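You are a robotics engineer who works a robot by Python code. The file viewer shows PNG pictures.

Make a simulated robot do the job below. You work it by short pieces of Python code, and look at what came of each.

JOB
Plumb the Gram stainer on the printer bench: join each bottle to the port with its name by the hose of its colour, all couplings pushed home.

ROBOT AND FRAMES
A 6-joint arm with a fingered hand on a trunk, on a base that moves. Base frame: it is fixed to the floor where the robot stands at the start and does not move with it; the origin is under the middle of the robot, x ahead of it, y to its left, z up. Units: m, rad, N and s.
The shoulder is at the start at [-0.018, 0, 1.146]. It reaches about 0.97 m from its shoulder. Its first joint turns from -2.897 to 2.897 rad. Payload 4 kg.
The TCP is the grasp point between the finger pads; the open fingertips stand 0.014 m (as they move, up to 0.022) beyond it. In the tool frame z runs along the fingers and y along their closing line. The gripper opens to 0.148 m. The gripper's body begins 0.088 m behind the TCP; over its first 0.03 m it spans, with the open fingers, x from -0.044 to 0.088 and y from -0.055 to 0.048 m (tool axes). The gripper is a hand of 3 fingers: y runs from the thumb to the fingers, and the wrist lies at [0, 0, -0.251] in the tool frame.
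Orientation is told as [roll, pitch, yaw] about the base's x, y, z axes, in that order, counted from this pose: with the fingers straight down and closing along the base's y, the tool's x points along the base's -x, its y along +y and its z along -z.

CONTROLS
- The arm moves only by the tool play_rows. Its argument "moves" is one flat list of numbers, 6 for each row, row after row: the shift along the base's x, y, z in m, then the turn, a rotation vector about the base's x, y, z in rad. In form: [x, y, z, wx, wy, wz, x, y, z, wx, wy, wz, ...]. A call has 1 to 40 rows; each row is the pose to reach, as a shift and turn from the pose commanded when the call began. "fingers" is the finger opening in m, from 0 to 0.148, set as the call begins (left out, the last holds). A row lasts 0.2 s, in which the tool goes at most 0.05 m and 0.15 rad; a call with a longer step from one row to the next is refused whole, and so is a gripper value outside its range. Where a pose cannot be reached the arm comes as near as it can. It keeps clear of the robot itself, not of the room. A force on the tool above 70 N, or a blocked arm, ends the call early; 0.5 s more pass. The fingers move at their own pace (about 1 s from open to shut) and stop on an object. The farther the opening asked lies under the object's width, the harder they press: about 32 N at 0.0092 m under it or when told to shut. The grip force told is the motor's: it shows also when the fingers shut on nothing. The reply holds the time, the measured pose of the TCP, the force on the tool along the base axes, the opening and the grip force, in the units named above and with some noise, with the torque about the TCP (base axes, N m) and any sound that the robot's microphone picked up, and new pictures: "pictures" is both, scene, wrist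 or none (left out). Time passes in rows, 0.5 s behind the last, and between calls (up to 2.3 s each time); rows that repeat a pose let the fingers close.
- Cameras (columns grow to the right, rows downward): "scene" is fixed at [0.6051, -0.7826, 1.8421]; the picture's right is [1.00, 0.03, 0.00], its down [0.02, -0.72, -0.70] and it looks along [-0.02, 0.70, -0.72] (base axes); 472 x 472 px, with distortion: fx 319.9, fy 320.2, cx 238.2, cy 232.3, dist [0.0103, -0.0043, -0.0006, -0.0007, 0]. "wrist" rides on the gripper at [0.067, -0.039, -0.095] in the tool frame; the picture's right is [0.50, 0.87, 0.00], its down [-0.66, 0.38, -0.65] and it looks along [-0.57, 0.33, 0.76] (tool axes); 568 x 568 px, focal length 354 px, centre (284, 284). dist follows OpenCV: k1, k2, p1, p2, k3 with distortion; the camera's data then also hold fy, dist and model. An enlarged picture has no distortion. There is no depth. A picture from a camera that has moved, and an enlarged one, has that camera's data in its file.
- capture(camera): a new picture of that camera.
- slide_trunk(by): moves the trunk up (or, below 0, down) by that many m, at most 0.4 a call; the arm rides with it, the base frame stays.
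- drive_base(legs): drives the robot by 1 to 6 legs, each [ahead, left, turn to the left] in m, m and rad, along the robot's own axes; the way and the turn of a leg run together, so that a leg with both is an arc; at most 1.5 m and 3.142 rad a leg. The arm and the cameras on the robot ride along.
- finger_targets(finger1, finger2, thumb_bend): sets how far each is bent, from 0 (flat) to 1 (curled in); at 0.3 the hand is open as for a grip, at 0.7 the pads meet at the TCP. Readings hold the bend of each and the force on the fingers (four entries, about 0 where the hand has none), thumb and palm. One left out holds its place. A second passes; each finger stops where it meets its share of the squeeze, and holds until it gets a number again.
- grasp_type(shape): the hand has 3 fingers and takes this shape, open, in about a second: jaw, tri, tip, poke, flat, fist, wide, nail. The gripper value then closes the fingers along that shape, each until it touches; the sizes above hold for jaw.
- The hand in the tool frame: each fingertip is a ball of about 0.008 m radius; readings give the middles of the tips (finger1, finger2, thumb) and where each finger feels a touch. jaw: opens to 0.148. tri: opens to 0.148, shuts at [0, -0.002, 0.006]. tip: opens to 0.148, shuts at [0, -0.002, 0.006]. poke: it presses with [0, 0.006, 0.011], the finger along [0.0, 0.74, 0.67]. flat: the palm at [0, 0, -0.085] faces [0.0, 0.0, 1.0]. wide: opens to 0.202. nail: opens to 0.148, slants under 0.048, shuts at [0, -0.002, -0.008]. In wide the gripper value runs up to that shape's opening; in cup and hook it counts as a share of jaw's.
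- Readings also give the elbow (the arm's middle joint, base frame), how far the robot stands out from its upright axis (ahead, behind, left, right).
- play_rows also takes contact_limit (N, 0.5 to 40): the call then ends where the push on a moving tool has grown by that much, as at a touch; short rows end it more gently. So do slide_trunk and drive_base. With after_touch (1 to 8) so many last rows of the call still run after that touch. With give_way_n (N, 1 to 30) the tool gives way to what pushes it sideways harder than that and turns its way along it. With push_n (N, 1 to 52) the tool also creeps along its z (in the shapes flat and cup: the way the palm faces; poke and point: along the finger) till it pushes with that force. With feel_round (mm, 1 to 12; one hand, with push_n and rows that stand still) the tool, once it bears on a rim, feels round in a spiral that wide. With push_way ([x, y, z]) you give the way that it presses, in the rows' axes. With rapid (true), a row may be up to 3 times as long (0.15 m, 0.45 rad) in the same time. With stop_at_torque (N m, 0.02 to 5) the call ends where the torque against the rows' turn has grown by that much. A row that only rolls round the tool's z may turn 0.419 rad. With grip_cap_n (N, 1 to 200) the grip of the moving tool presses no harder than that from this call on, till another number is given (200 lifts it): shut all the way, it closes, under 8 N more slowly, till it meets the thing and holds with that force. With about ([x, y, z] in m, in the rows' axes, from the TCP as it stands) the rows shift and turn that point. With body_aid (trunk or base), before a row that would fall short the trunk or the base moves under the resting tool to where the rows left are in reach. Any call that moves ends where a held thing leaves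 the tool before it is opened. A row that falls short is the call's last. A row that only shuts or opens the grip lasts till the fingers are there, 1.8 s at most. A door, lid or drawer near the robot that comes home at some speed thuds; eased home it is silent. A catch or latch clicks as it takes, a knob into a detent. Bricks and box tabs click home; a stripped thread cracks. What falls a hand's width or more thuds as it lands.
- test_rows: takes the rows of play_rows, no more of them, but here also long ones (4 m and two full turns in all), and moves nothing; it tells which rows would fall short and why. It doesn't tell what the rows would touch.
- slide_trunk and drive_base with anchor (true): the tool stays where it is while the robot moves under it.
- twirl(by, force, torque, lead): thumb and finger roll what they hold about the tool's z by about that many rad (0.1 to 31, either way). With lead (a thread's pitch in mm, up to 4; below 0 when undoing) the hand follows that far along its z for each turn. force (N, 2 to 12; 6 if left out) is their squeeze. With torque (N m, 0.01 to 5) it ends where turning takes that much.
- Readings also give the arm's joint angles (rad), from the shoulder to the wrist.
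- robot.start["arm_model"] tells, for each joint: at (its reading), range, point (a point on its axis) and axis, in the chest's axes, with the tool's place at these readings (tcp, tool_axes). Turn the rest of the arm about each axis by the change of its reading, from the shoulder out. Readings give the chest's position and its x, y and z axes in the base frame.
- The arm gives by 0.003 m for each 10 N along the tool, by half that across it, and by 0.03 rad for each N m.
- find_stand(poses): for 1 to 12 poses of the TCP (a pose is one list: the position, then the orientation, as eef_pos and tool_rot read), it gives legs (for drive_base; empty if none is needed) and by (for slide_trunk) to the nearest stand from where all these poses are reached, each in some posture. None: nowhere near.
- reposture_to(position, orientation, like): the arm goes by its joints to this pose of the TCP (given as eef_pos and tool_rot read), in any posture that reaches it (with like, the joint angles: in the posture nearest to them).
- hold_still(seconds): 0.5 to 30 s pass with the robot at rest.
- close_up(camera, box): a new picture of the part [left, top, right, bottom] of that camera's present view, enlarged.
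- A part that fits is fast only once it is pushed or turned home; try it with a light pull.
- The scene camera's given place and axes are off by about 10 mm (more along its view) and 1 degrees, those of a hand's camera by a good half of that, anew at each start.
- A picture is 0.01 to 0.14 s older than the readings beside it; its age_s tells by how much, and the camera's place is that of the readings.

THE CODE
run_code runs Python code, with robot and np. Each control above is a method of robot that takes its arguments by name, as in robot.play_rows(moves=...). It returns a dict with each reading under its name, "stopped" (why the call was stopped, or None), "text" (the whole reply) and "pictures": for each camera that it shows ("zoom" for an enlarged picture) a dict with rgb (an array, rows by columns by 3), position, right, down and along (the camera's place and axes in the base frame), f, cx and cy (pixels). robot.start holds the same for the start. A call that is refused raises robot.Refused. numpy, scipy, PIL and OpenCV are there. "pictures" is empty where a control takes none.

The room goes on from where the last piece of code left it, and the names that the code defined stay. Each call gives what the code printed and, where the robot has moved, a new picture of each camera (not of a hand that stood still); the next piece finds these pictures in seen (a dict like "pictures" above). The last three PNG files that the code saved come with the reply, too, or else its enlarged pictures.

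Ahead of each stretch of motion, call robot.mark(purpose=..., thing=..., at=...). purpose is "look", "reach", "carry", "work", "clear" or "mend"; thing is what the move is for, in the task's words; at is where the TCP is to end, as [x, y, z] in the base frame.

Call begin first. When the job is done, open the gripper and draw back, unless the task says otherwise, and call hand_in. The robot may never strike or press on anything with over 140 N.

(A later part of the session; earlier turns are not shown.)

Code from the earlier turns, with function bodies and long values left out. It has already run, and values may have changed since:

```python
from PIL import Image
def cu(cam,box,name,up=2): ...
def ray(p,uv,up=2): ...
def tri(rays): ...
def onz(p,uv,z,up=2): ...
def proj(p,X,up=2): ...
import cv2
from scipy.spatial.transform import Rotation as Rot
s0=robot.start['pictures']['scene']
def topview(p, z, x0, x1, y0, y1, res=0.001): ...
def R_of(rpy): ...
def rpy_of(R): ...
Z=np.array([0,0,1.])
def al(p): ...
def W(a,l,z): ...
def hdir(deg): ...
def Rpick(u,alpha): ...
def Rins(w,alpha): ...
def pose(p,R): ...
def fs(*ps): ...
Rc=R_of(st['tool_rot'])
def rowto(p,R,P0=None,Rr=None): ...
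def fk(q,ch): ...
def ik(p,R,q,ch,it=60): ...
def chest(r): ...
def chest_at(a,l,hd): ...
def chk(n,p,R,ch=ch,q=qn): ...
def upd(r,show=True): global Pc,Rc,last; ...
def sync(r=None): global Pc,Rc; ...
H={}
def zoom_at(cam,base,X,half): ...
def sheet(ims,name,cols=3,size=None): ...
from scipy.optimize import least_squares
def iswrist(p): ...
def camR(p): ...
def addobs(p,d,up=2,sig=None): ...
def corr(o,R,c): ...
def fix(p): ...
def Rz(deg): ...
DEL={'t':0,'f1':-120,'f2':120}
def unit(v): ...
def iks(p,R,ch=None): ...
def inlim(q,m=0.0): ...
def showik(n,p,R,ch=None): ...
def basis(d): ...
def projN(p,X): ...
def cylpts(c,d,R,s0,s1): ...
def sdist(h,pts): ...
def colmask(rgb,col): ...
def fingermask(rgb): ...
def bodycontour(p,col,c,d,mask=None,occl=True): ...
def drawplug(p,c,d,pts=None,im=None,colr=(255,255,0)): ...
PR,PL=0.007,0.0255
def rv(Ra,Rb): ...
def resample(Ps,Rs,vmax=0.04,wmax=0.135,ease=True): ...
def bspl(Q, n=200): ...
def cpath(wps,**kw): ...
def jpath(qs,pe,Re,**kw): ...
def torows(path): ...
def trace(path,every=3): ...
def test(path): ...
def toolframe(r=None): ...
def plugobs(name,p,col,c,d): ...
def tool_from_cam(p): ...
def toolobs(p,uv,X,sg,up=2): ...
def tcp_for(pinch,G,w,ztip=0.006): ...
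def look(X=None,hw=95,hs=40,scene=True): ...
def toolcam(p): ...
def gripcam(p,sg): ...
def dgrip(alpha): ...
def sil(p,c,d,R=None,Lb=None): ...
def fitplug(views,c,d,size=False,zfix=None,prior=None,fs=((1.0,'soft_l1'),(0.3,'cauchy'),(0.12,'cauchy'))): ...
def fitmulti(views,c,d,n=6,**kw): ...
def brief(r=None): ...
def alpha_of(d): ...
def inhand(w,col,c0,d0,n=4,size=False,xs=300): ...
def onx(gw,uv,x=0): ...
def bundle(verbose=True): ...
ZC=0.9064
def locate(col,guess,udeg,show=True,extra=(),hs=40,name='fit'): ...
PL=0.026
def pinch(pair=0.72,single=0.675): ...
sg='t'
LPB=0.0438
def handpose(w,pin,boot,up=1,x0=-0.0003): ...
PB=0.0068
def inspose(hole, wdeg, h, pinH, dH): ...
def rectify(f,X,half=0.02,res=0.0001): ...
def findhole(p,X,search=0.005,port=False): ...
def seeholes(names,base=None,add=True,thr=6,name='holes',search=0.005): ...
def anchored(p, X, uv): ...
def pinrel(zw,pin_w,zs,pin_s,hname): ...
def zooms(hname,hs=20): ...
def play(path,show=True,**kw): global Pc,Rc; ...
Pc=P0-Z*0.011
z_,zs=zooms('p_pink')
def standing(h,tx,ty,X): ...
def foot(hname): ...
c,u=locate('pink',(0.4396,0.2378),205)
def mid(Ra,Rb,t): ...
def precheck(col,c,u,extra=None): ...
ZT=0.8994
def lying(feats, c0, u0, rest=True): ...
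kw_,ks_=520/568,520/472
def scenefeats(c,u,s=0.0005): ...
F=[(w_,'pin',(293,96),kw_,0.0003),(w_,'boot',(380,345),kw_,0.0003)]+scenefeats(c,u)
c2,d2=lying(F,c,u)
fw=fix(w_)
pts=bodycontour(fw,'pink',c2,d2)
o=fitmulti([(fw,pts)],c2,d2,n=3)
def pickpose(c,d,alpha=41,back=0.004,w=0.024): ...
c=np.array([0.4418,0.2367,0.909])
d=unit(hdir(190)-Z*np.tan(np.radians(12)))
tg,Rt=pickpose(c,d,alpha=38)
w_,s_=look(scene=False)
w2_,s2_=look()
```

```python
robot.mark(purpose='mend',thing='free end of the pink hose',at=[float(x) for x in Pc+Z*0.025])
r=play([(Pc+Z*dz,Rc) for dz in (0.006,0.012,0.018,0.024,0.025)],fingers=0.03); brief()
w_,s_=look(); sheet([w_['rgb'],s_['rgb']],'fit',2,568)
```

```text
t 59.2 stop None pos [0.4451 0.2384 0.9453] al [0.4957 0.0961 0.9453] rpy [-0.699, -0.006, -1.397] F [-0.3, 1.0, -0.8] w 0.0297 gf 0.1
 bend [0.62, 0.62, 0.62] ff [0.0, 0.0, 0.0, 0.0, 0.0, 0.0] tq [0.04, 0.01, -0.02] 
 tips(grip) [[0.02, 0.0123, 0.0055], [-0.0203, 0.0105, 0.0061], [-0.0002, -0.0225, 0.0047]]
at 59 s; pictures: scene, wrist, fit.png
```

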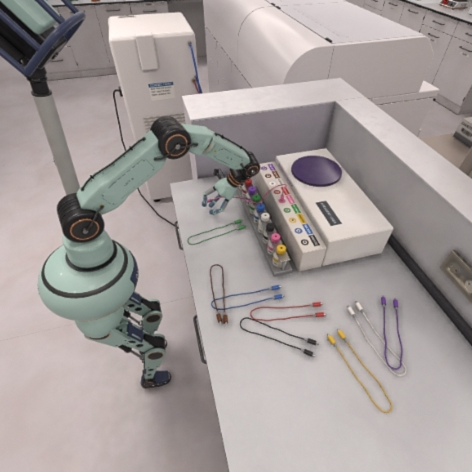

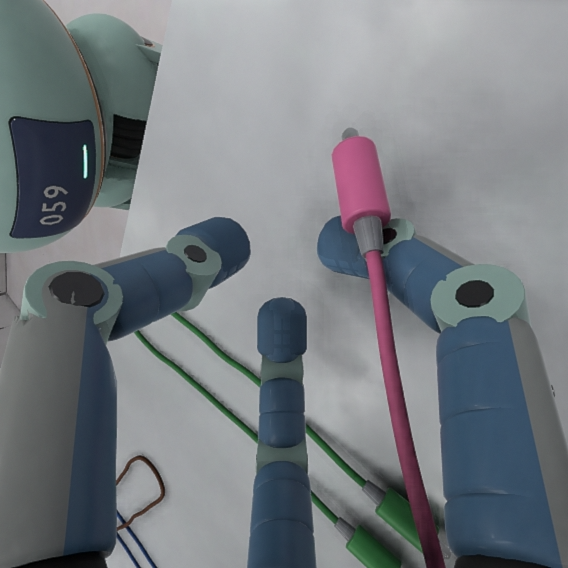

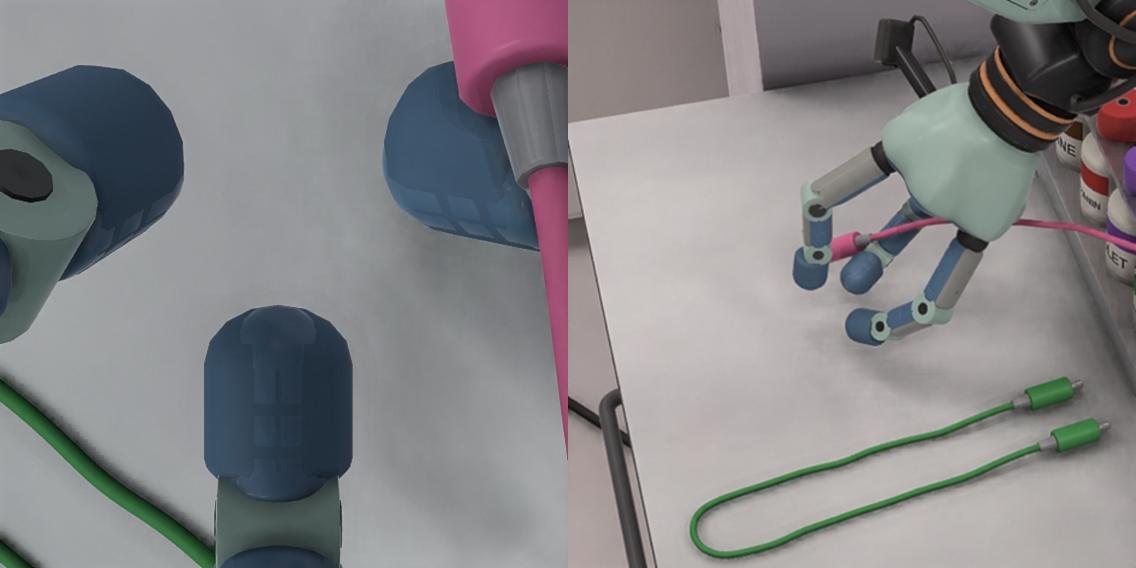

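```python
G=Rc@Rz(-DEL[sg])
r=play([(Pc+G[:,0]*dx-Z*dz,Rc) for dx,dz in ((0.003,0.003),(0.006,0.006),(0.008,0.007),(0.008,0.007))],fingers=0.085); brief()
w_,s_=look(); sheet([w_['rgb'],s_['rgb']],'fit',2,568)
```

```text
t 60.1 stop None pos [0.4458 0.2461 0.9376] al [0.4986 0.1033 0.9376] rpy [-0.702, -0.008, -1.398] F [-0.6, -0.3, 0.5] w 0.0848 gf 0.1
 bend [0.47, 0.47, 0.47] ff [0.1, 0.1, 0.0, 0.0, 0.1, 0.1] tq [-0.03, 0.0, -0.02] 
 tips(grip) [[0.0434, 0.0247, 0.0066], [-0.0432, 0.0248, 0.0058], [0.0004, -0.0503, 0.0059]]
at 60 s; pictures: scene, wrist, fit.png
```

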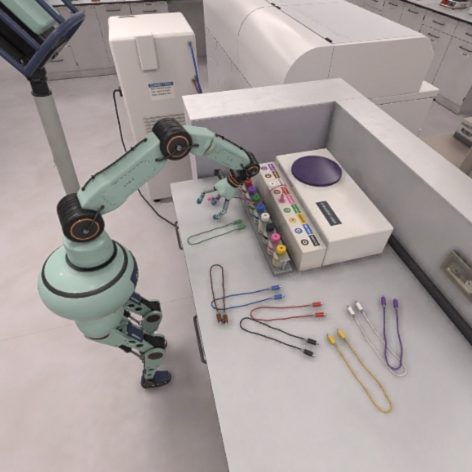

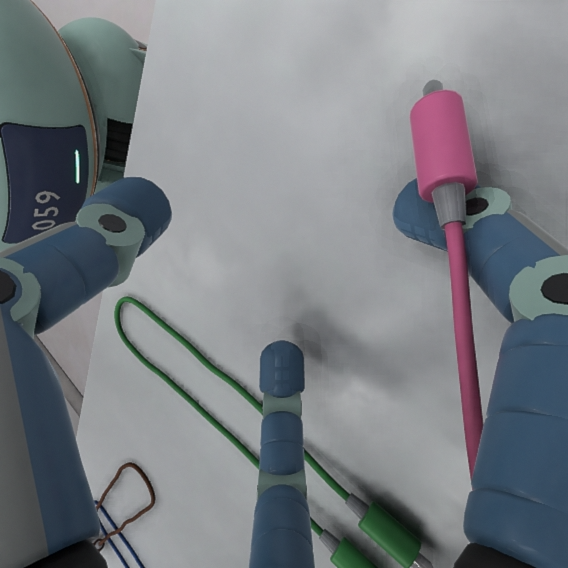

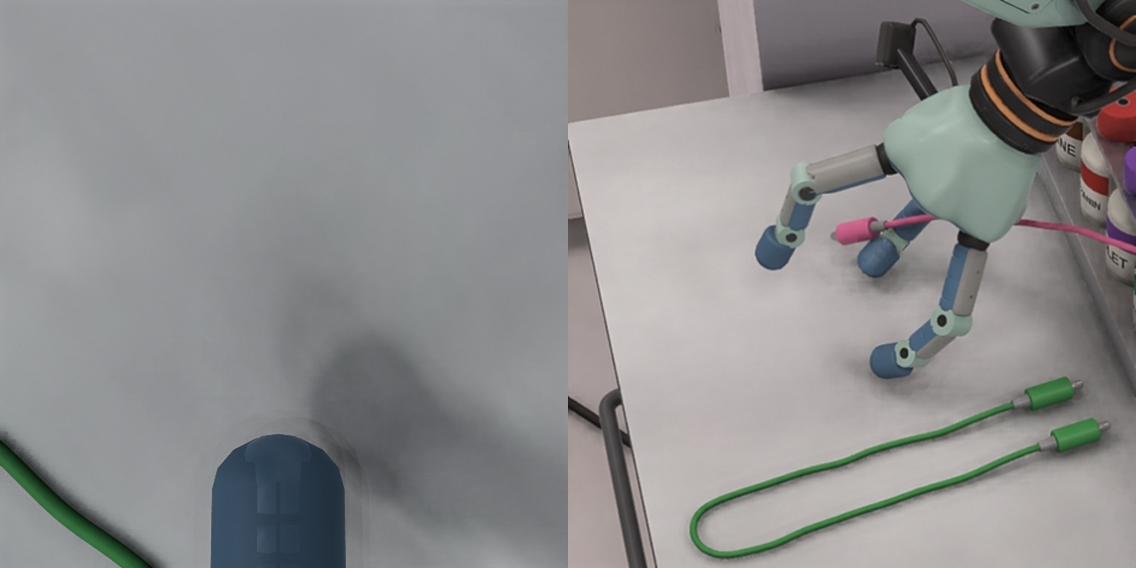

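```python
wf=robot.capture(camera='wrist')['pictures']['wrist']; P,R=toolframe(); k=472/568
for n,a,b in (('pin',(433,89),(835,236)),('mid',(443,145),(857,231)),('boot',(455,221),(884,226))):
    X_,e=tri([ray(fix(wf),a,1),ray(fix(s_),((b[0]-568)*k,b[1]*k),1)]); print(n,X_,R.T@(X_-P),np.round(e,4))
# hose points: match the scene ray against the hose line in the wrist picture
for b in ((905,220),(930,217)):
    rs=ray(fix(s_),((b[0]-568)*k,b[1]*k),1); best=None
    for t in np.linspace(0,1,50):
        a=np.array([456,230])*(1-t)+np.array([476,480])*t; X_,e=tri([ray(fix(wf),a,1),rs])
        if best is None or e[0]<best[1]: best=(X_,e[0],t)
    print('hose',best[0],R.T@(best[0]-P),round(best[1],4),best[2])
zz=zoom_at('scene',fix(s0),P+np.array([0.06,0.02,0.02]),30); Image.fromarray(zz['rgb']).resize((800,800),Image.BICUBIC).save('fit.png')
```

```text
pin [0.4274 0.315  0.9172] [0.0712 0.008  0.0192] [0.0005 0.0005]
mid [0.4428 0.3092 0.9266] [0.0628 0.0128 0.0029] [0.001 0.001]
boot [0.4611 0.302  0.9374] [ 0.0524  0.0187 -0.0161] [0.0013 0.0013]
hose [0.4736 0.2973 0.9463] [ 0.0456  0.0217 -0.0303] 0.0001 0.18367346938775508
hose [0.4897 0.2896 0.9555] [ 0.0351  0.027  -0.0467] 0.0001 0.5306122448979591
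at 60 s; pictures: fit.png
```

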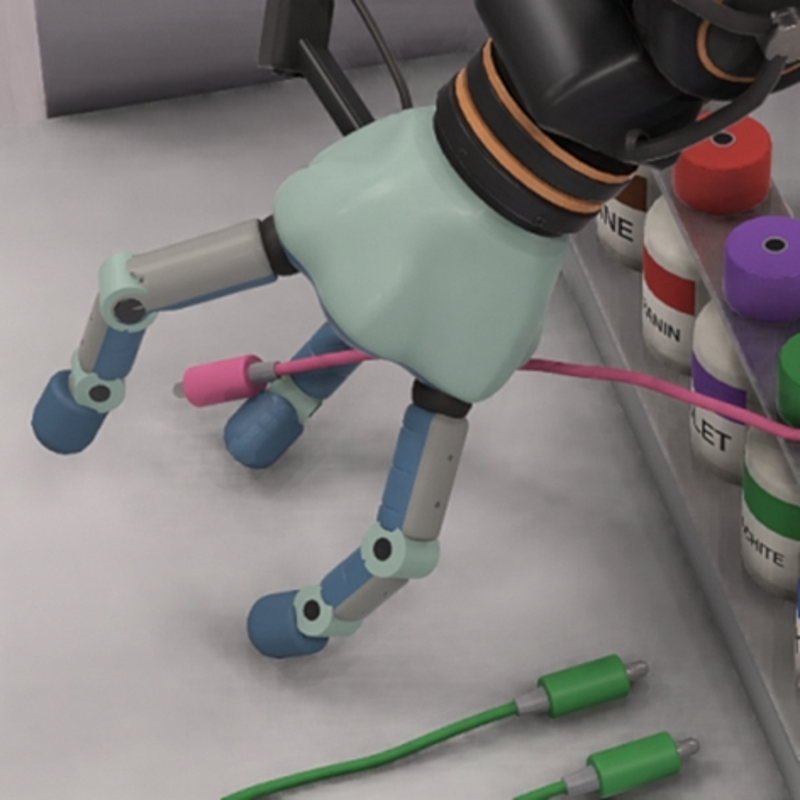

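```python
Rn=Rpick(hdir(190),80)
pn=Pc+G[:,0]*0.004+hdir(190)*0.012; pn[2]=0.932
path=cpath([(pn,Rn)],wmax=0.12); trace(path,2)
r=play(path); brief()
w_,s_=look(); sheet([w_['rgb'],s_['rgb']],'fit',2,568)
```

```text
0 [0.497 0.103 0.938] wr [0.65 0.08 1.14] [-0.28  0.82  1.37  0.21  1.45  0.32] 
2 [0.492 0.106 0.935] wr [0.59 0.09 1.16] [-0.32  0.67  1.59  0.16  1.16  0.36] 
4 [0.487 0.108 0.933] wr [0.54 0.1  1.18] [-0.37  0.56  1.79  0.08  0.89  0.44] 
5 [0.487 0.108 0.932] wr [0.53 0.1  1.18] [-0.38  0.54  1.82  0.06  0.83  0.46] 
t 62.0 stop None pos [0.4335 0.2484 0.9304] al [0.4876 0.1091 0.9304] rpy [-0.178, 0.001, -1.401] F [0.5, 0.3, 0.1] w 0.0848 gf 0.1
 bend [0.47, 0.47, 0.47] ff [0.2, 0.0, 0.0, 0.1, 0.0, 0.0] tq [-0.03, -0.01, 0.0] 
 tips(grip) [[0.0445, 0.025, 0.0052], [-0.0432, 0.0248, 0.0058], [0.0002, -0.0505, 0.0057]]
at 62 s; pictures: scene, wrist, fit.png
```

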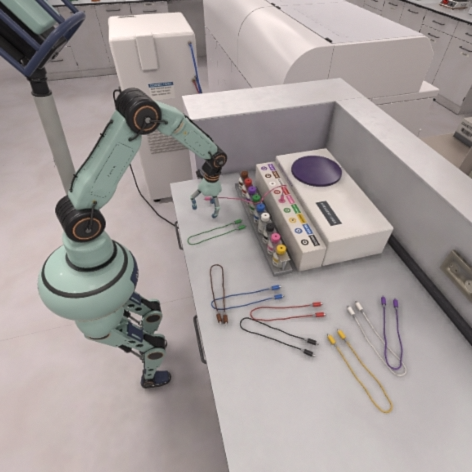

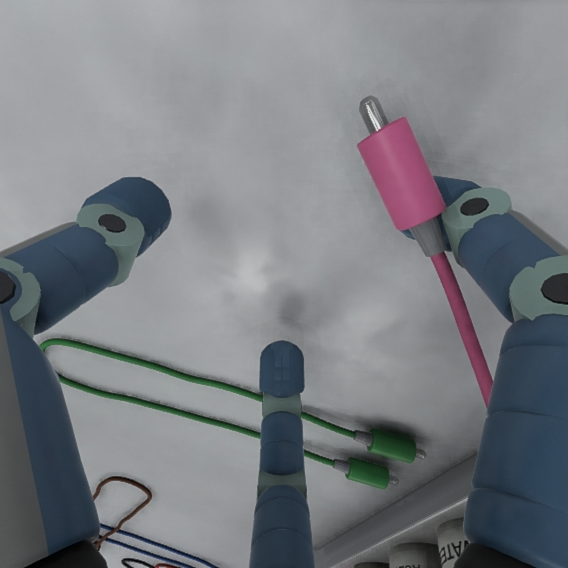

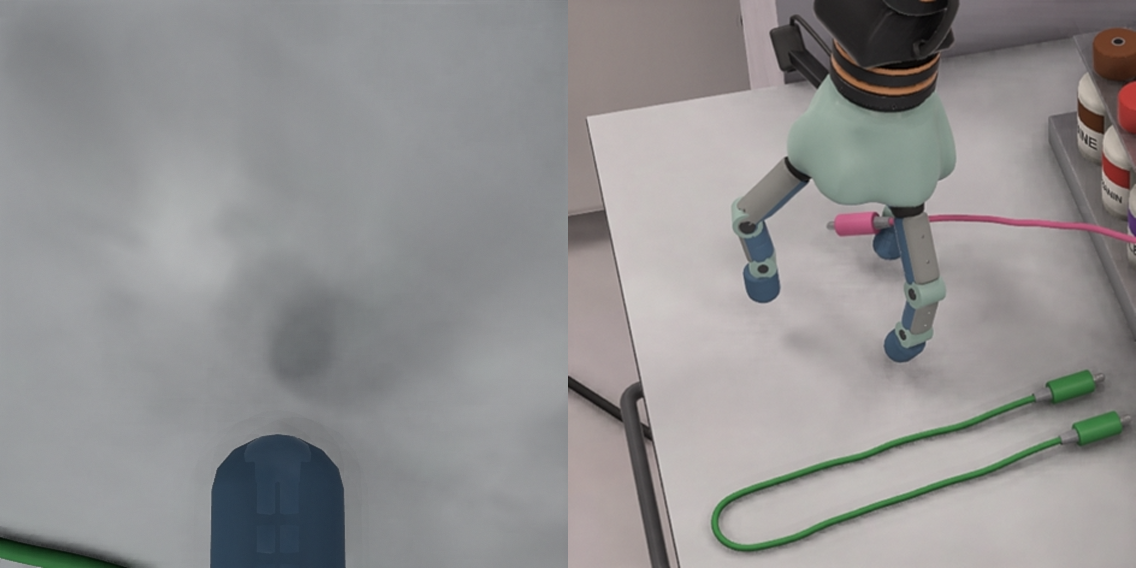

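```python
za=robot.close_up(camera='wrist',box=[350,130,540,320])['pictures']['zoom']
P,R=toolframe()
zb=zoom_at('scene',fix(s0),P+R@np.array([0.05,0.025,-0.01]),14)
ov=robot.close_up(camera='scene',box=[190,150,310,270])['pictures']['zoom']
sheet([za['rgb'],zb['rgb'],ov['rgb']],'fit',3,568)
wf=robot.capture(camera='wrist')['pictures']['wrist']
for n,a,b in (('pin',(370,105),(831,226)),('mid',(402,175),(857,224)),('boot',(434,252),(887,222))):
    X_,e=tri([ray(fix(wf),a,1),ray(fix(s_),((b[0]-568)*k,b[1]*k),1)]); print(n,X_,R.T@(X_-P),np.round(e,4))
```

```text
pin [0.4131 0.307  0.9265] [ 0.0612 -0.0094  0.0057] [0.0005 0.0005]
mid [0.4306 0.3016 0.9334] [ 0.0529  0.0055 -0.004 ] [0.001 0.001]
boot [0.4505 0.2949 0.9417] [ 0.0429  0.0222 -0.0154] [0.0014 0.0014]
at 62 s; pictures: fit.png
```

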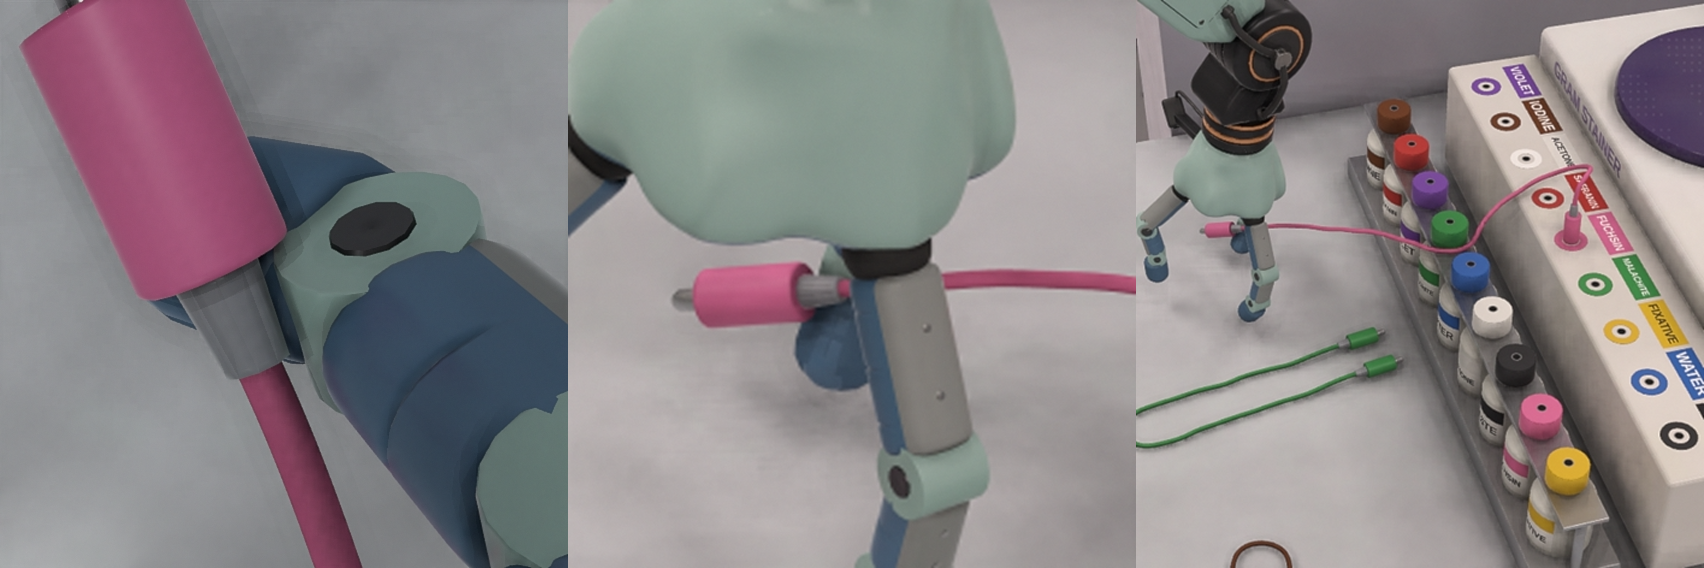

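```python
G=Rc@Rz(-DEL[sg]); left=unit([G[0,0],G[1,0],0])
r=play(cpath([(Pc+left*0.02+hdir(190)*0.025,Rc)],vmax=0.012),fingers=0.14); brief()
ov=robot.close_up(camera='scene',box=[180,150,300,270])['pictures']['zoom']
sheet([ov['rgb']],'fit',1,700)
```

```text
t 63.1 stop None pos [0.4049 0.2632 0.9295] al [0.4646 0.1317 0.9295] rpy [-0.178, 0.001, -1.402] F [-1.1, 1.1, 0.7] w 0.1389 gf 0.1
 bend [0.32, 0.32, 0.33] ff [0.0, 0.0, 0.1, 0.0, 0.0, 0.0] tq [0.0, 0.0, -0.02] 
 tips(grip) [[0.0676, 0.0394, 0.0053], [-0.067, 0.039, 0.0055], [-0.0007, -0.0782, 0.0048]]
at 63 s; pictures: scene, wrist, fit.png
```

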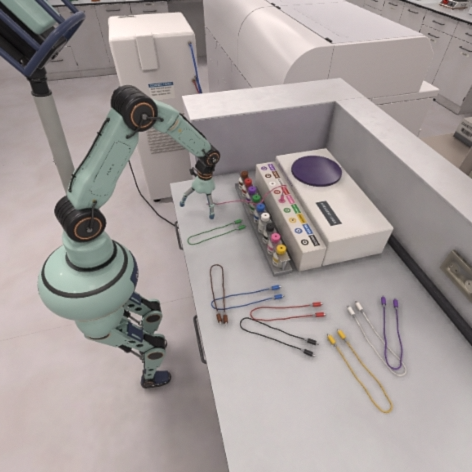

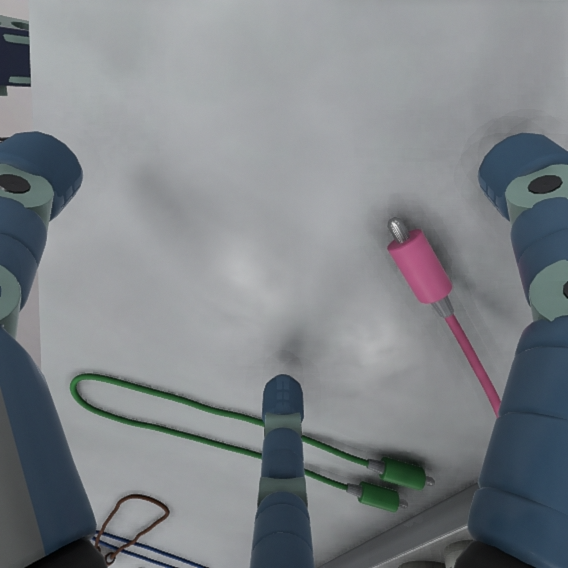

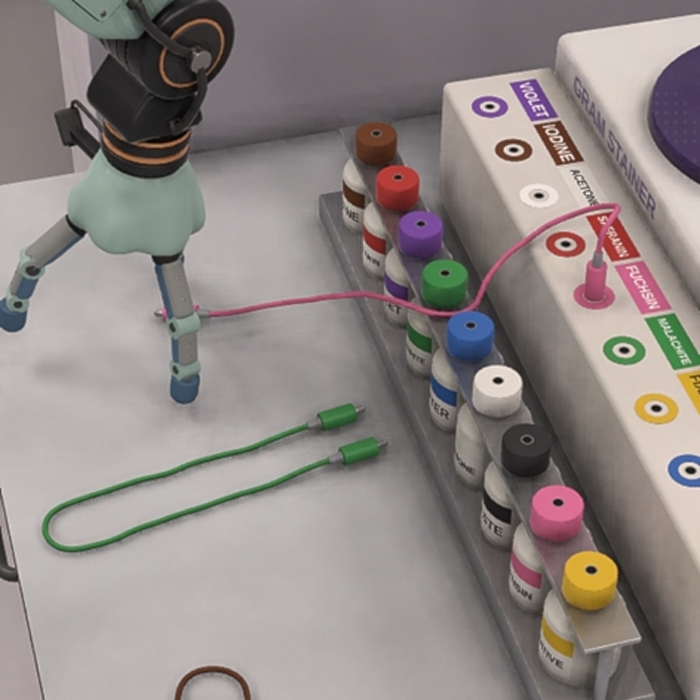

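```python
def crop(p,C,size=0.09,n=400):
    uv=projN(p,C); pix=p['f']/((C-p['position'])@p['along']); k=n/(size*pix); h=n/2
    q=dict(p); M=np.array([[k,0,h-k*(uv[0]-0.5)-0.5],[0,k,h-k*(uv[1]-0.5)-0.5]])
    q.update(rgb=cv2.warpAffine(p['rgb'],M,(n,n),flags=cv2.INTER_CUBIC),f=p['f']*k,cx=h+k*(p['cx']-uv[0]),cy=h+k*(p['cy']-uv[1])); return q
def restprior(C,D): return np.array([(C[2]-abs(D[2])*(PL/2-0.001)-PR*np.sqrt(1-D[2]**2)-ZT)*300,D[2]*1.0])
def wristfit(col,c,d,scene=None,n=3,prior=restprior,mask=None):
    base=fix(robot.capture(camera='wrist')['pictures']['wrist']); dist=(c-base['position'])@base['along']
    p=zoom_at('wrist',base,c,int(max(48,0.04/dist*354))); f=fix(p); V=[(f,bodycontour(f,col,c,d))]
    if scene is not None: V.append((fix(scene),bodycontour(fix(scene),col,c,d)))
    o=fitmulti(V,c,d,n=n,prior=prior); C,D=o[0],o[1]
    print(col,'c',C,'al',al(C),'yaw %.1f pitch %.1f inl %.2f'%(np.degrees(np.arctan2(D[1],D[0])),np.degrees(np.arcsin(-D[2])),o[4]))
    sp=scene if scene is not None else zoom_at('scene',fix(s0),C,40)
    sheet([drawplug(crop(f,C),C,D),drawplug(crop(fix(sp),C),C,D)],'fit',2); return C,D,p
wf=fix(robot.capture(camera='wrist')['pictures']['wrist'])
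c=onz(wf,(420,266),ZC,1); u=unit(onz(wf,(397,227),ZC,1)-onz(wf,(447,315),ZC,1))
c,d,p_=wristfit('pink',c,u)
tg,Rt=pickpose(c,d,alpha=42,back=0.005); print(tg)
path=cpath([((Pc+tg)/2+Z*0.035,mid(Rc,Rt,0.6)),(tg+Z*0.016,Rt)],vmax=0.02); trace(path,2)
```

```text
pink c [0.4438 0.2946 0.9088] al [0.5111 0.1502 0.9088] yaw 167.8 pitch 11.3 inl 0.65
[0.4471 0.2939 0.9201]
0 [0.469 0.133 0.937] wr [0.52 0.12 1.18] [-0.42  0.54  1.82  0.11  0.87  0.5 ] 
2 [0.488 0.14  0.947] wr [0.58 0.1  1.18] [-0.34  0.64  1.62  0.27  1.12  0.51] 
4 [0.509 0.147 0.94 ] wr [0.64 0.08 1.15] [-0.28  0.78  1.43  0.39  1.3   0.56] 
5 [0.514 0.149 0.936] wr [0.64 0.07 1.14] [-0.26  0.81  1.39  0.42  1.33  0.57]
at 63 s; pictures: fit.png
```

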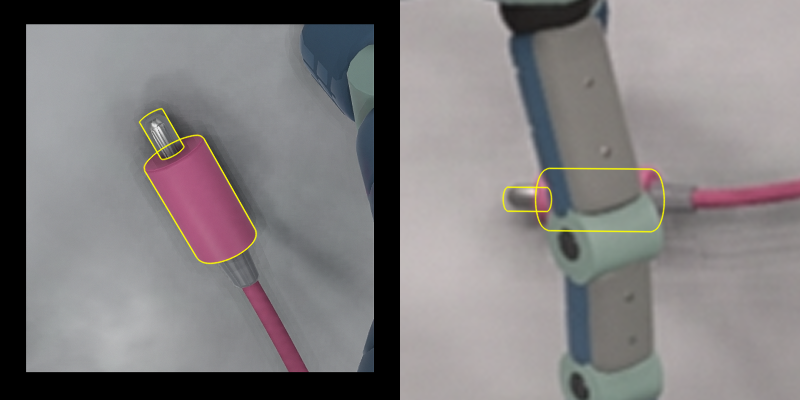

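```python
def pinch2(thumb=0.66,top=0.755):
    r=upd(robot.finger_targets(finger1=0.705,finger2=0.705),False); ff=r['finger forces']; print('step 1',ff[:2],[t[0] for t in r['fingertips'][:2]])
    if min(ff[:2])<0.8 or r['fingertips'][0][0]-r['fingertips'][1][0]<0.021: print('NO PINCH'); brief(); return False
    r=upd(robot.finger_targets(finger1=top,finger2=top,thumb_bend=thumb)); brief()
    return min(r['finger forces'][:2])>3 and r['fingertips'][0][0]-r['fingertips'][1][0]>0.021
robot.mark(purpose='mend',thing='free end of the pink hose',at=[float(x) for x in tg])
path=cpath([(Pc*0.6+tg*0.4+Z*0.055,mid(Rc,Rt,0.4)),(tg+Z*0.035,Rt),(tg+Z*0.016,Rt)],vmax=0.02)
r=play(path,fingers=0.024,grip_cap_n=20)
r=play(cpath([(tg,Rt)],vmax=0.006),contact_limit=3); brief()
w_,s_=look(scene=False)
ok=pinch2(); print(ok)
w2_,s2_=look(); sheet([w_['rgb'],w2_['rgb'],s2_['rgb']],'fit',3,520)
```

```text
t 65.1 stop None pos [0.4478 0.2926 0.9362] al [0.5143 0.1471 0.9362] rpy [-0.642, -0.003, -1.789] F [0.0, -0.9, -0.1] w 0.0366 gf 1.0
t 66.4 stop None pos [0.4483 0.2945 0.9194] al [0.5153 0.1488 0.9194] rpy [-0.642, -0.003, -1.789] F [0.3, -0.4, 2.0] w 0.0229 gf 0.0
 bend [0.64, 0.64, 0.64] ff [1.0, 1.5, 0.0, 0.0, 0.0, 0.1] tq [-0.04, -0.01, 0.01] 
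 tips(grip) [[0.0167, 0.0088, 0.006], [-0.017, 0.0102, 0.0061], [0.0005, -0.02, 0.0065]]
 touch(grip) [[0.0145, 0.0125, 0.0149], [-0.013, 0.0131, 0.0149], None]
step 1 [2.5, 3.0] [0.014, -0.0131]
t 68.3 stop None pos [0.446  0.2931 0.9183] al [0.5127 0.1481 0.9183] rpy [-0.642, -0.003, -1.789] F [0.2, 0.4, -0.1] w 0.0083 gf 7.4
 bend [0.67, 0.67, 0.67] ff [6.8, 6.8, 0.0, 0.0, 0.9, 0.0] tq [0.01, 0.02, -0.04] 
 tips(grip) [[0.0131, 0.0045, 0.0066], [-0.0129, 0.0042, 0.0057], [0.0002, -0.0154, 0.0071]]
 touch(grip) [[0.0063, 0.0051, 0.007], [-0.0075, 0.004, 0.0053], [0.0002, -0.01, 0.0105]]
  ['mean force: [-0.06, -0.08, 0.67]']
True
at 68 s; pictures: scene, wrist, fit.png
```

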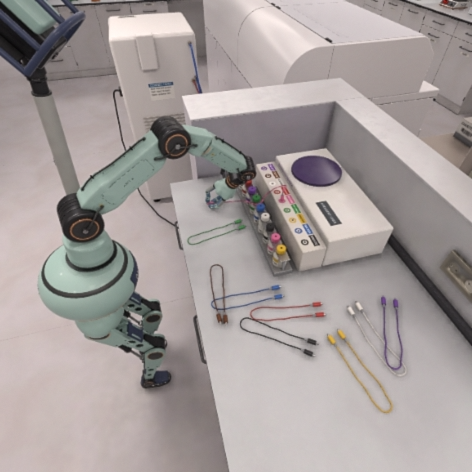

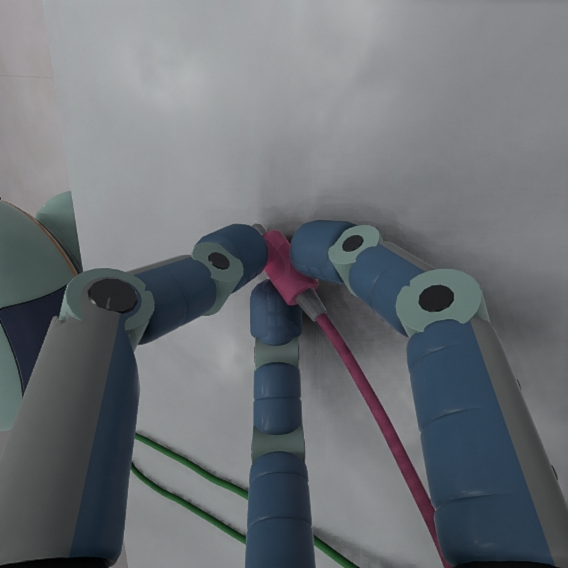

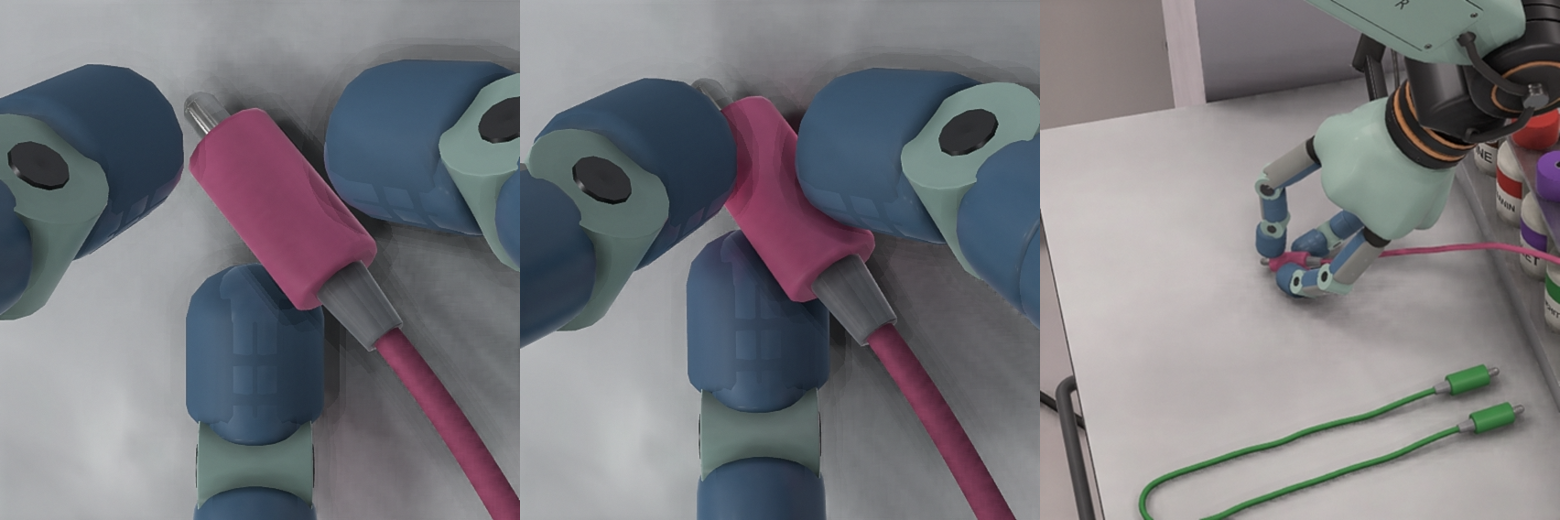

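```python
kw_=520/568
pinH,dH=handpose(w2_,(709-520,97),(881-520,333),up=kw_)
def inhand(w,col,pin0,d0,n=3):
    gw=gripcam(w,sg); c0=pin0-d0*(PL/2+PB); pts=bodycontour(gw,col,c0,d0)
    if len(pts): pts=pts[np.abs(sdist(sil(gw,c0,d0),pts))<22]
    o=fitmulti([(gw,pts)],c0,d0,n=n,prior=lambda C,D:np.array([(C[0]-D[0]*0.005+0.0003)*200,D[0]*2]))
    pin=o[0]+o[1]*(PL/2+PB); print('fit pin',pin,'d',o[1],'alpha %.1f'%alpha_of(o[1]),'inl',round(o[4],2),len(pts))
    return pin,o[1],drawplug(gw,o[0],o[1],pts)
pin2,d2,im=inhand(w2_,'pink',pinH,dH); sheet([im],'fit',1)
pinH=(pinH+pin2)/2; dH=unit(dH+d2)
hn='b_pink'; WD=-38
tg,Rt=inspose(H[hn],WD,0.012,pinH,dH); showik('hover',tg,Rt)
path=cpath([(Pc+Z*0.06,Rc),(W(0.55,0.02,1.07),mid(Rc,Rt,0.35)),(W(0.63,-0.17,1.09),mid(Rc,Rt,0.9)),(tg+Z*0.02,Rt),(tg,Rt)],vmax=0.035); trace(path,2)
```

```text
pin [-0.     -0.0116  0.026 ] boot [-0.0004  0.016  -0.008 ] len 0.0438 d [ 0.0096 -0.6299  0.7766] alpha 39.0
fit pin [ 0.0013 -0.0125  0.0238] d [ 0.0163 -0.6344  0.7728] alpha 39.4 inl 0.5 161
hover [([0.01, 0.4, 1.84, -1.09, 0.45, 1.57], True), ([0.01, 0.4, 1.84, 2.05, -0.45, -1.58], True)]
0 [0.514 0.147 0.937] wr [0.64 0.07 1.14] [-0.26  0.81  1.4   0.41  1.33  0.58] 
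2 [0.523 0.116 0.998] wr [0.63 0.05 1.22] [-0.24  0.65  1.45  0.33  1.34  0.62] 
4 [0.539 0.062 1.039] wr [0.61 0.02 1.28] [-0.2   0.5   1.53  0.19  1.26  0.66] 
6 [0.56  0.001 1.065] wr [ 0.59 -0.01  1.31] [-0.15  0.38  1.61  0.03  1.13  0.7 ] 
8 [ 0.585 -0.062  1.078] wr [ 0.56 -0.04  1.33] [-0.09  0.3   1.71 -0.15  0.94  0.77] 
10 [ 0.613 -0.126  1.084] wr [ 0.54 -0.06  1.32] [-0.04  0.26  1.8  -0.4   0.71  0.92] 
12 [ 0.654 -0.179  1.076] wr [ 0.54 -0.09  1.28] [ 0.01  0.31  1.84 -0.82  0.51  1.29] 
14 [ 0.676 -0.187  1.044] wr [ 0.55 -0.09  1.24] [ 0.01  0.4   1.84 -1.09  0.45  1.57]
at 68 s; pictures: fit.png
```

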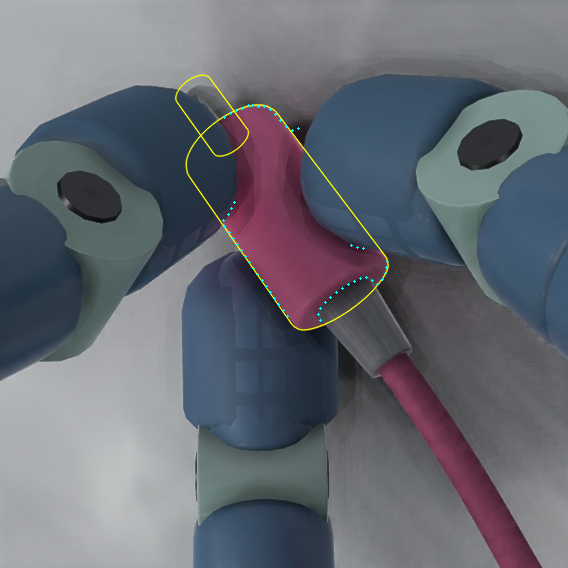

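```python
robot.mark(purpose='carry',thing='pink hose coupling to the FUCHSIN bottle',at=[float(x) for x in tg])
r=play([(Pc+Z*0.004,Rc)]+path); brief()
def hoverlook(hn,others=()):
    global z_,zs
    z_=robot.close_up(camera='wrist',box=[205,165,345,335][:3]+[305])['pictures']['zoom']; zs=zoom_at('scene',fix(s0),H[hn]+Z*0.015,16)
    ov=robot.close_up(camera='scene',box=[205,150,335,280])['pictures']['zoom']
    sheet([z_['rgb'],zs['rgb'],ov['rgb']],'fit',3,568)
hoverlook(hn)
```

```text
t 71.8 stop None pos [0.7001 0.0208 1.0433] al [ 0.6749 -0.1872  1.0433] rpy [0.678, -0.012, -1.934] F [-1.0, 0.4, -0.4] w 0.0083 gf 6.9
 bend [0.67, 0.67, 0.67] ff [6.6, 6.7, 0.0, 0.0, 0.7, 0.1] tq [0.02, -0.03, 0.01] 
 tips(grip) [[0.0134, 0.0054, 0.0073], [-0.0129, 0.0042, 0.0057], [-0.0002, -0.0152, 0.006]]
 touch(grip) [[0.0067, 0.0053, 0.0071], [-0.0075, 0.0037, 0.0058], [0.0001, -0.0086, 0.012]]
at 72 s; pictures: scene, wrist, fit.png
```

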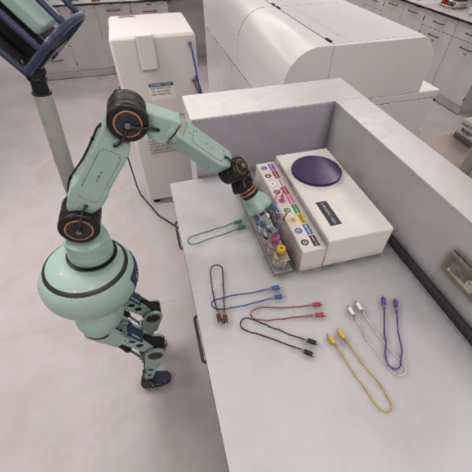

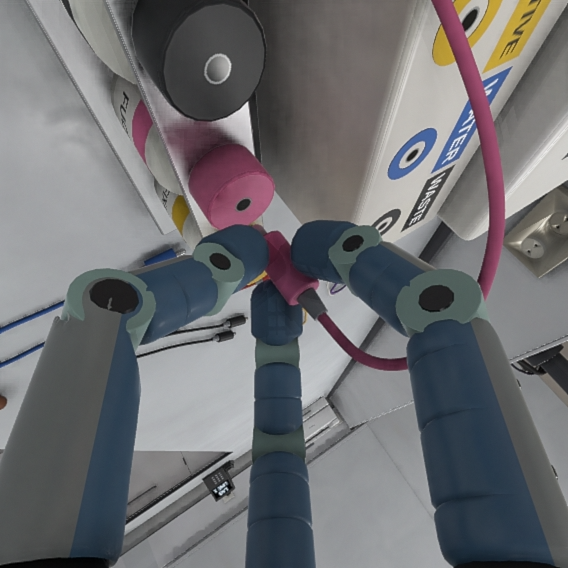

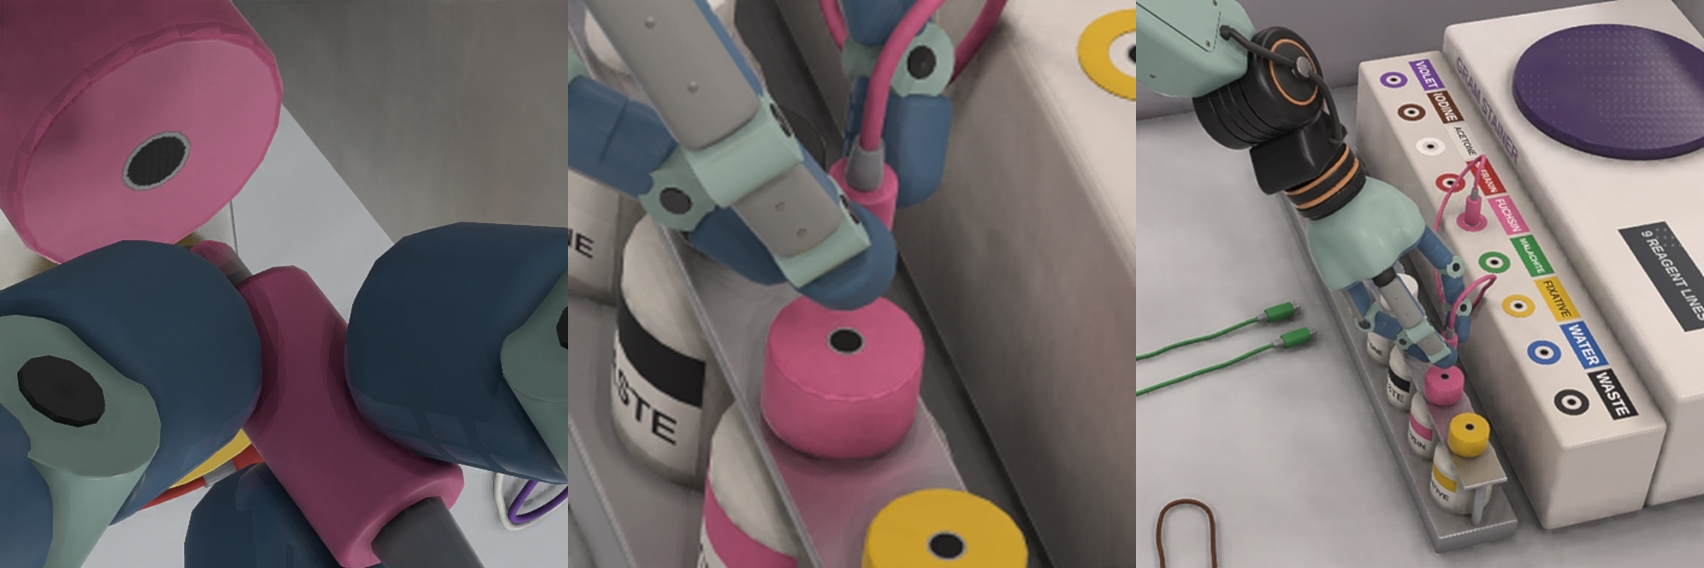

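```python
def shiftcam(p,dv):
    f=fix(p); f['position']=f['position']+dv; return f
def relpose(hn,wf,sf,prior=None):
    # wf, sf: lists of (picture,'pin'|'boot',uv); returns pin-ball centre minus hole, and axis
    X=H[hn]; dv={}
    for key,p in (('w',z_),('s',zs)):
        Y,uv,sc,im=findhole(p,X,0.003,hn[0]=='p'); dv[key]=anchored(p,X,uv)['position']-fix(p)['position'] if sc>8 else np.zeros(3)
        print(key,'hole off',np.round((Y-X)[:2]*1000,1),'score %.0f'%sc,end='; ')
    RS=[(ray(shiftcam(p,dv['w']),uv,1),n,0.0003) for p,n,uv in wf]+[(ray(shiftcam(p,dv['s']),uv,1),n,0.0005) for p,n,uv in sf]
    Pt,Rt_=tool_from_cam(z_); G=Rt_@Rz(-DEL[sg]); p0=Pt+dv['w']+G@pinH; d0=G@dH
    def un(x): return p0+x[:3],unit(d0+np.array([x[3],x[4],0])/0.03)
    def res(x):
        p,d=un(x); return np.concatenate([np.cross((p if n=='pin' else p-d*LPB)-r_[0],r_[1])/s__ for r_,n,s__ in RS]+[x[:3]/0.002,x[3:]/0.0015])
    s=least_squares(res,np.zeros(5),x_scale=0.001); p,d=un(s.x)
    print('\npin-hole mm',np.round((p-X)*1000,1),'lean deg (x,y)',np.round(np.degrees(-d[:2]),1),'res %.1f'%np.abs(s.fun).max(),'pin in hand',G.T@(p-Pt-dv['w']))
    return p-X,d
out=seeholes(['b_pink','b_black','p_blue'],name=None); s=bundle(1)
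wfull=robot.capture(camera='wrist')['pictures']['wrist']; ks=472/568
rel,dw=relpose(hn,[(z_,'pin',(216,266)),(wfull,'boot',(319,314))],[(zs,'boot',((868-568)*ks,154*ks))])
```

```text
b_pink off [ 1.  -0.7] score 13.8; b_black off [ 0.7 -0.3] score 9.4; p_blue off [ 1.3 -0.6] score 26.0; 
scene [-0.0045 -0.0022  0.0125 -0.0019 -0.      0.0001] [0.0033 0.0026 0.0026 0.0022 0.0026 0.002 ]
wrist [ 0.0001 -0.0043 -0.004  -0.0101  0.0025 -0.0038] [0.0004 0.0004 0.0008 0.0015 0.0015 0.0016]
rms 0.00013299261781427317 max 0.0005645181712242292 p_green
b_blue [0.6559 0.1819 1.0026] [ 0.6804 -0.0202  1.0026] [0.0007 0.0007 0.0007]
p_pink [0.7388 0.2006 1.0155] [ 0.7651 -0.0269  1.0155] [0.0008 0.0007 0.0007]
w hole off [ 0.4 -0.4] score 14; s hole off [0.  0.2] score 12; 
pin-hole mm [ 0.6 -3.3 11.9] lean deg (x,y) [-1.   1.5] res 1.2 pin in hand [-0.001  -0.0113  0.0277]
at 72 s; pictures: 250_zoom.png, 251_zoom.png, 252_zoom.png
```

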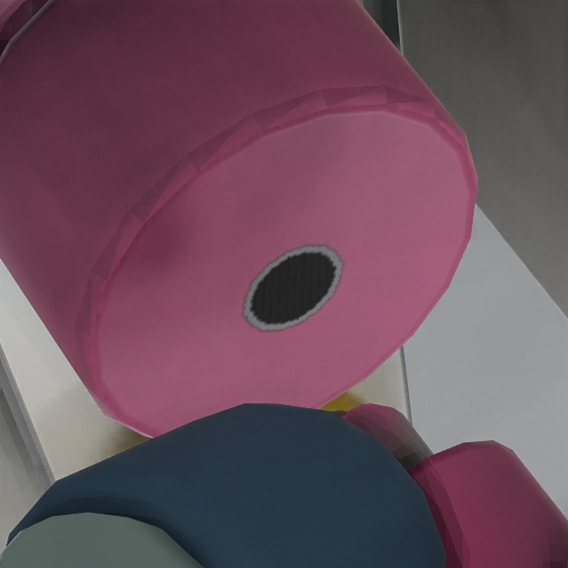

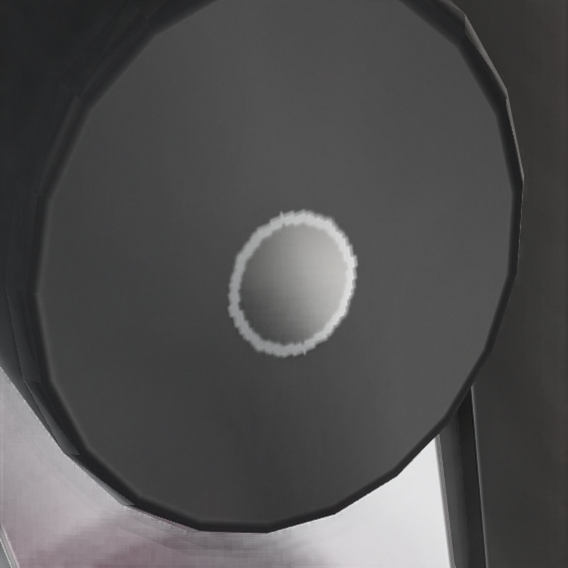

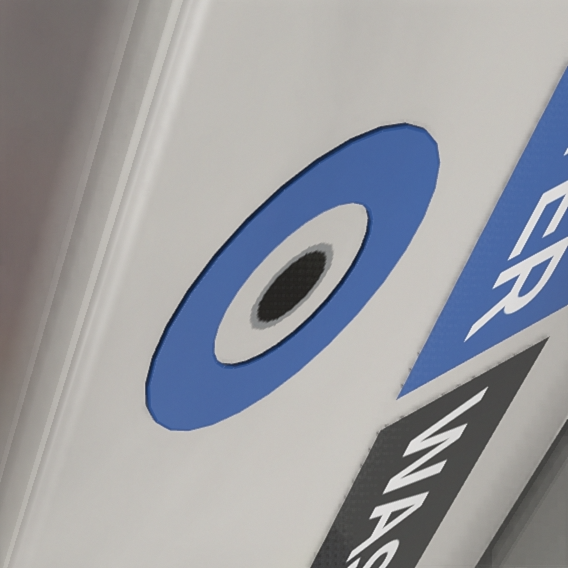

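```python
def feed(hn,rel,dw,lim=4.5,deep=0.0075):
    global pinH
    G=Rc@Rz(-DEL[sg]); pin=Pc+G@pinH; Rn=Rot.from_rotvec(np.cross(dw,-Z)).as_matrix()@Rc; Gn=Rn@Rz(-DEL[sg])
    base=pin-rel-Gn@pinH   # TCP with the pin-ball centre at the mouth
    hs=[h for h in (rel[2]*0.6+0.002,0.0055) if h<rel[2]] or [rel[2]]
    pth=[(base+Z*h+np.r_[rel[:2],0]*(0.3 if (i==0 and len(hs)>1) else 0),Rn) for i,h in enumerate(hs)]+[(base+Z*h,Rn) for h in np.arange(0.003,-deep,-0.002)]
    r=play(pth,contact_limit=lim); brief(); print('ball centre below mouth by %.1f mm'%((base[2]-Pc[2])*1000)); return base
robot.mark(purpose='work',thing='pink hose coupling into the FUCHSIN bottle',at=[float(x) for x in Pc-rel-Z*0.007])
base=feed(hn,rel,dw)
hoverlook(hn)
```

```text
t 73.9 stop stopped in row 8: the force on the tool changed by as much as was asked; the commanded pose now lies on the row's line, as far along as the tool got pos [0.7004 0.0222 1.0311] al [ 0.6756 -0.1859  1.0311] rpy [0.656, 0.004, -1.933] F [-0.3, -0.1, 1.6] w 0.0098 gf 6.4
 bend [0.67, 0.67, 0.66] ff [6.8, 6.6, 0.1, 0.1, 0.0, 0.0] tq [0.01, -0.01, 0.04] 
 tips(grip) [[0.012, 0.0055, 0.0078], [-0.0123, 0.0049, 0.0062], [-0.0002, -0.015, 0.006]]
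 touch(grip) [[0.0077, 0.0058, 0.0063], [-0.0067, 0.0042, 0.0057], None]
  ["stopped in row 8: the force on the tool changed by as much as was asked; the commanded pose now lies on the row's line, as far along as the tool got"]
ball centre below mouth by 1.2 mm
at 74 s; pictures: scene, wrist, fit.png
```

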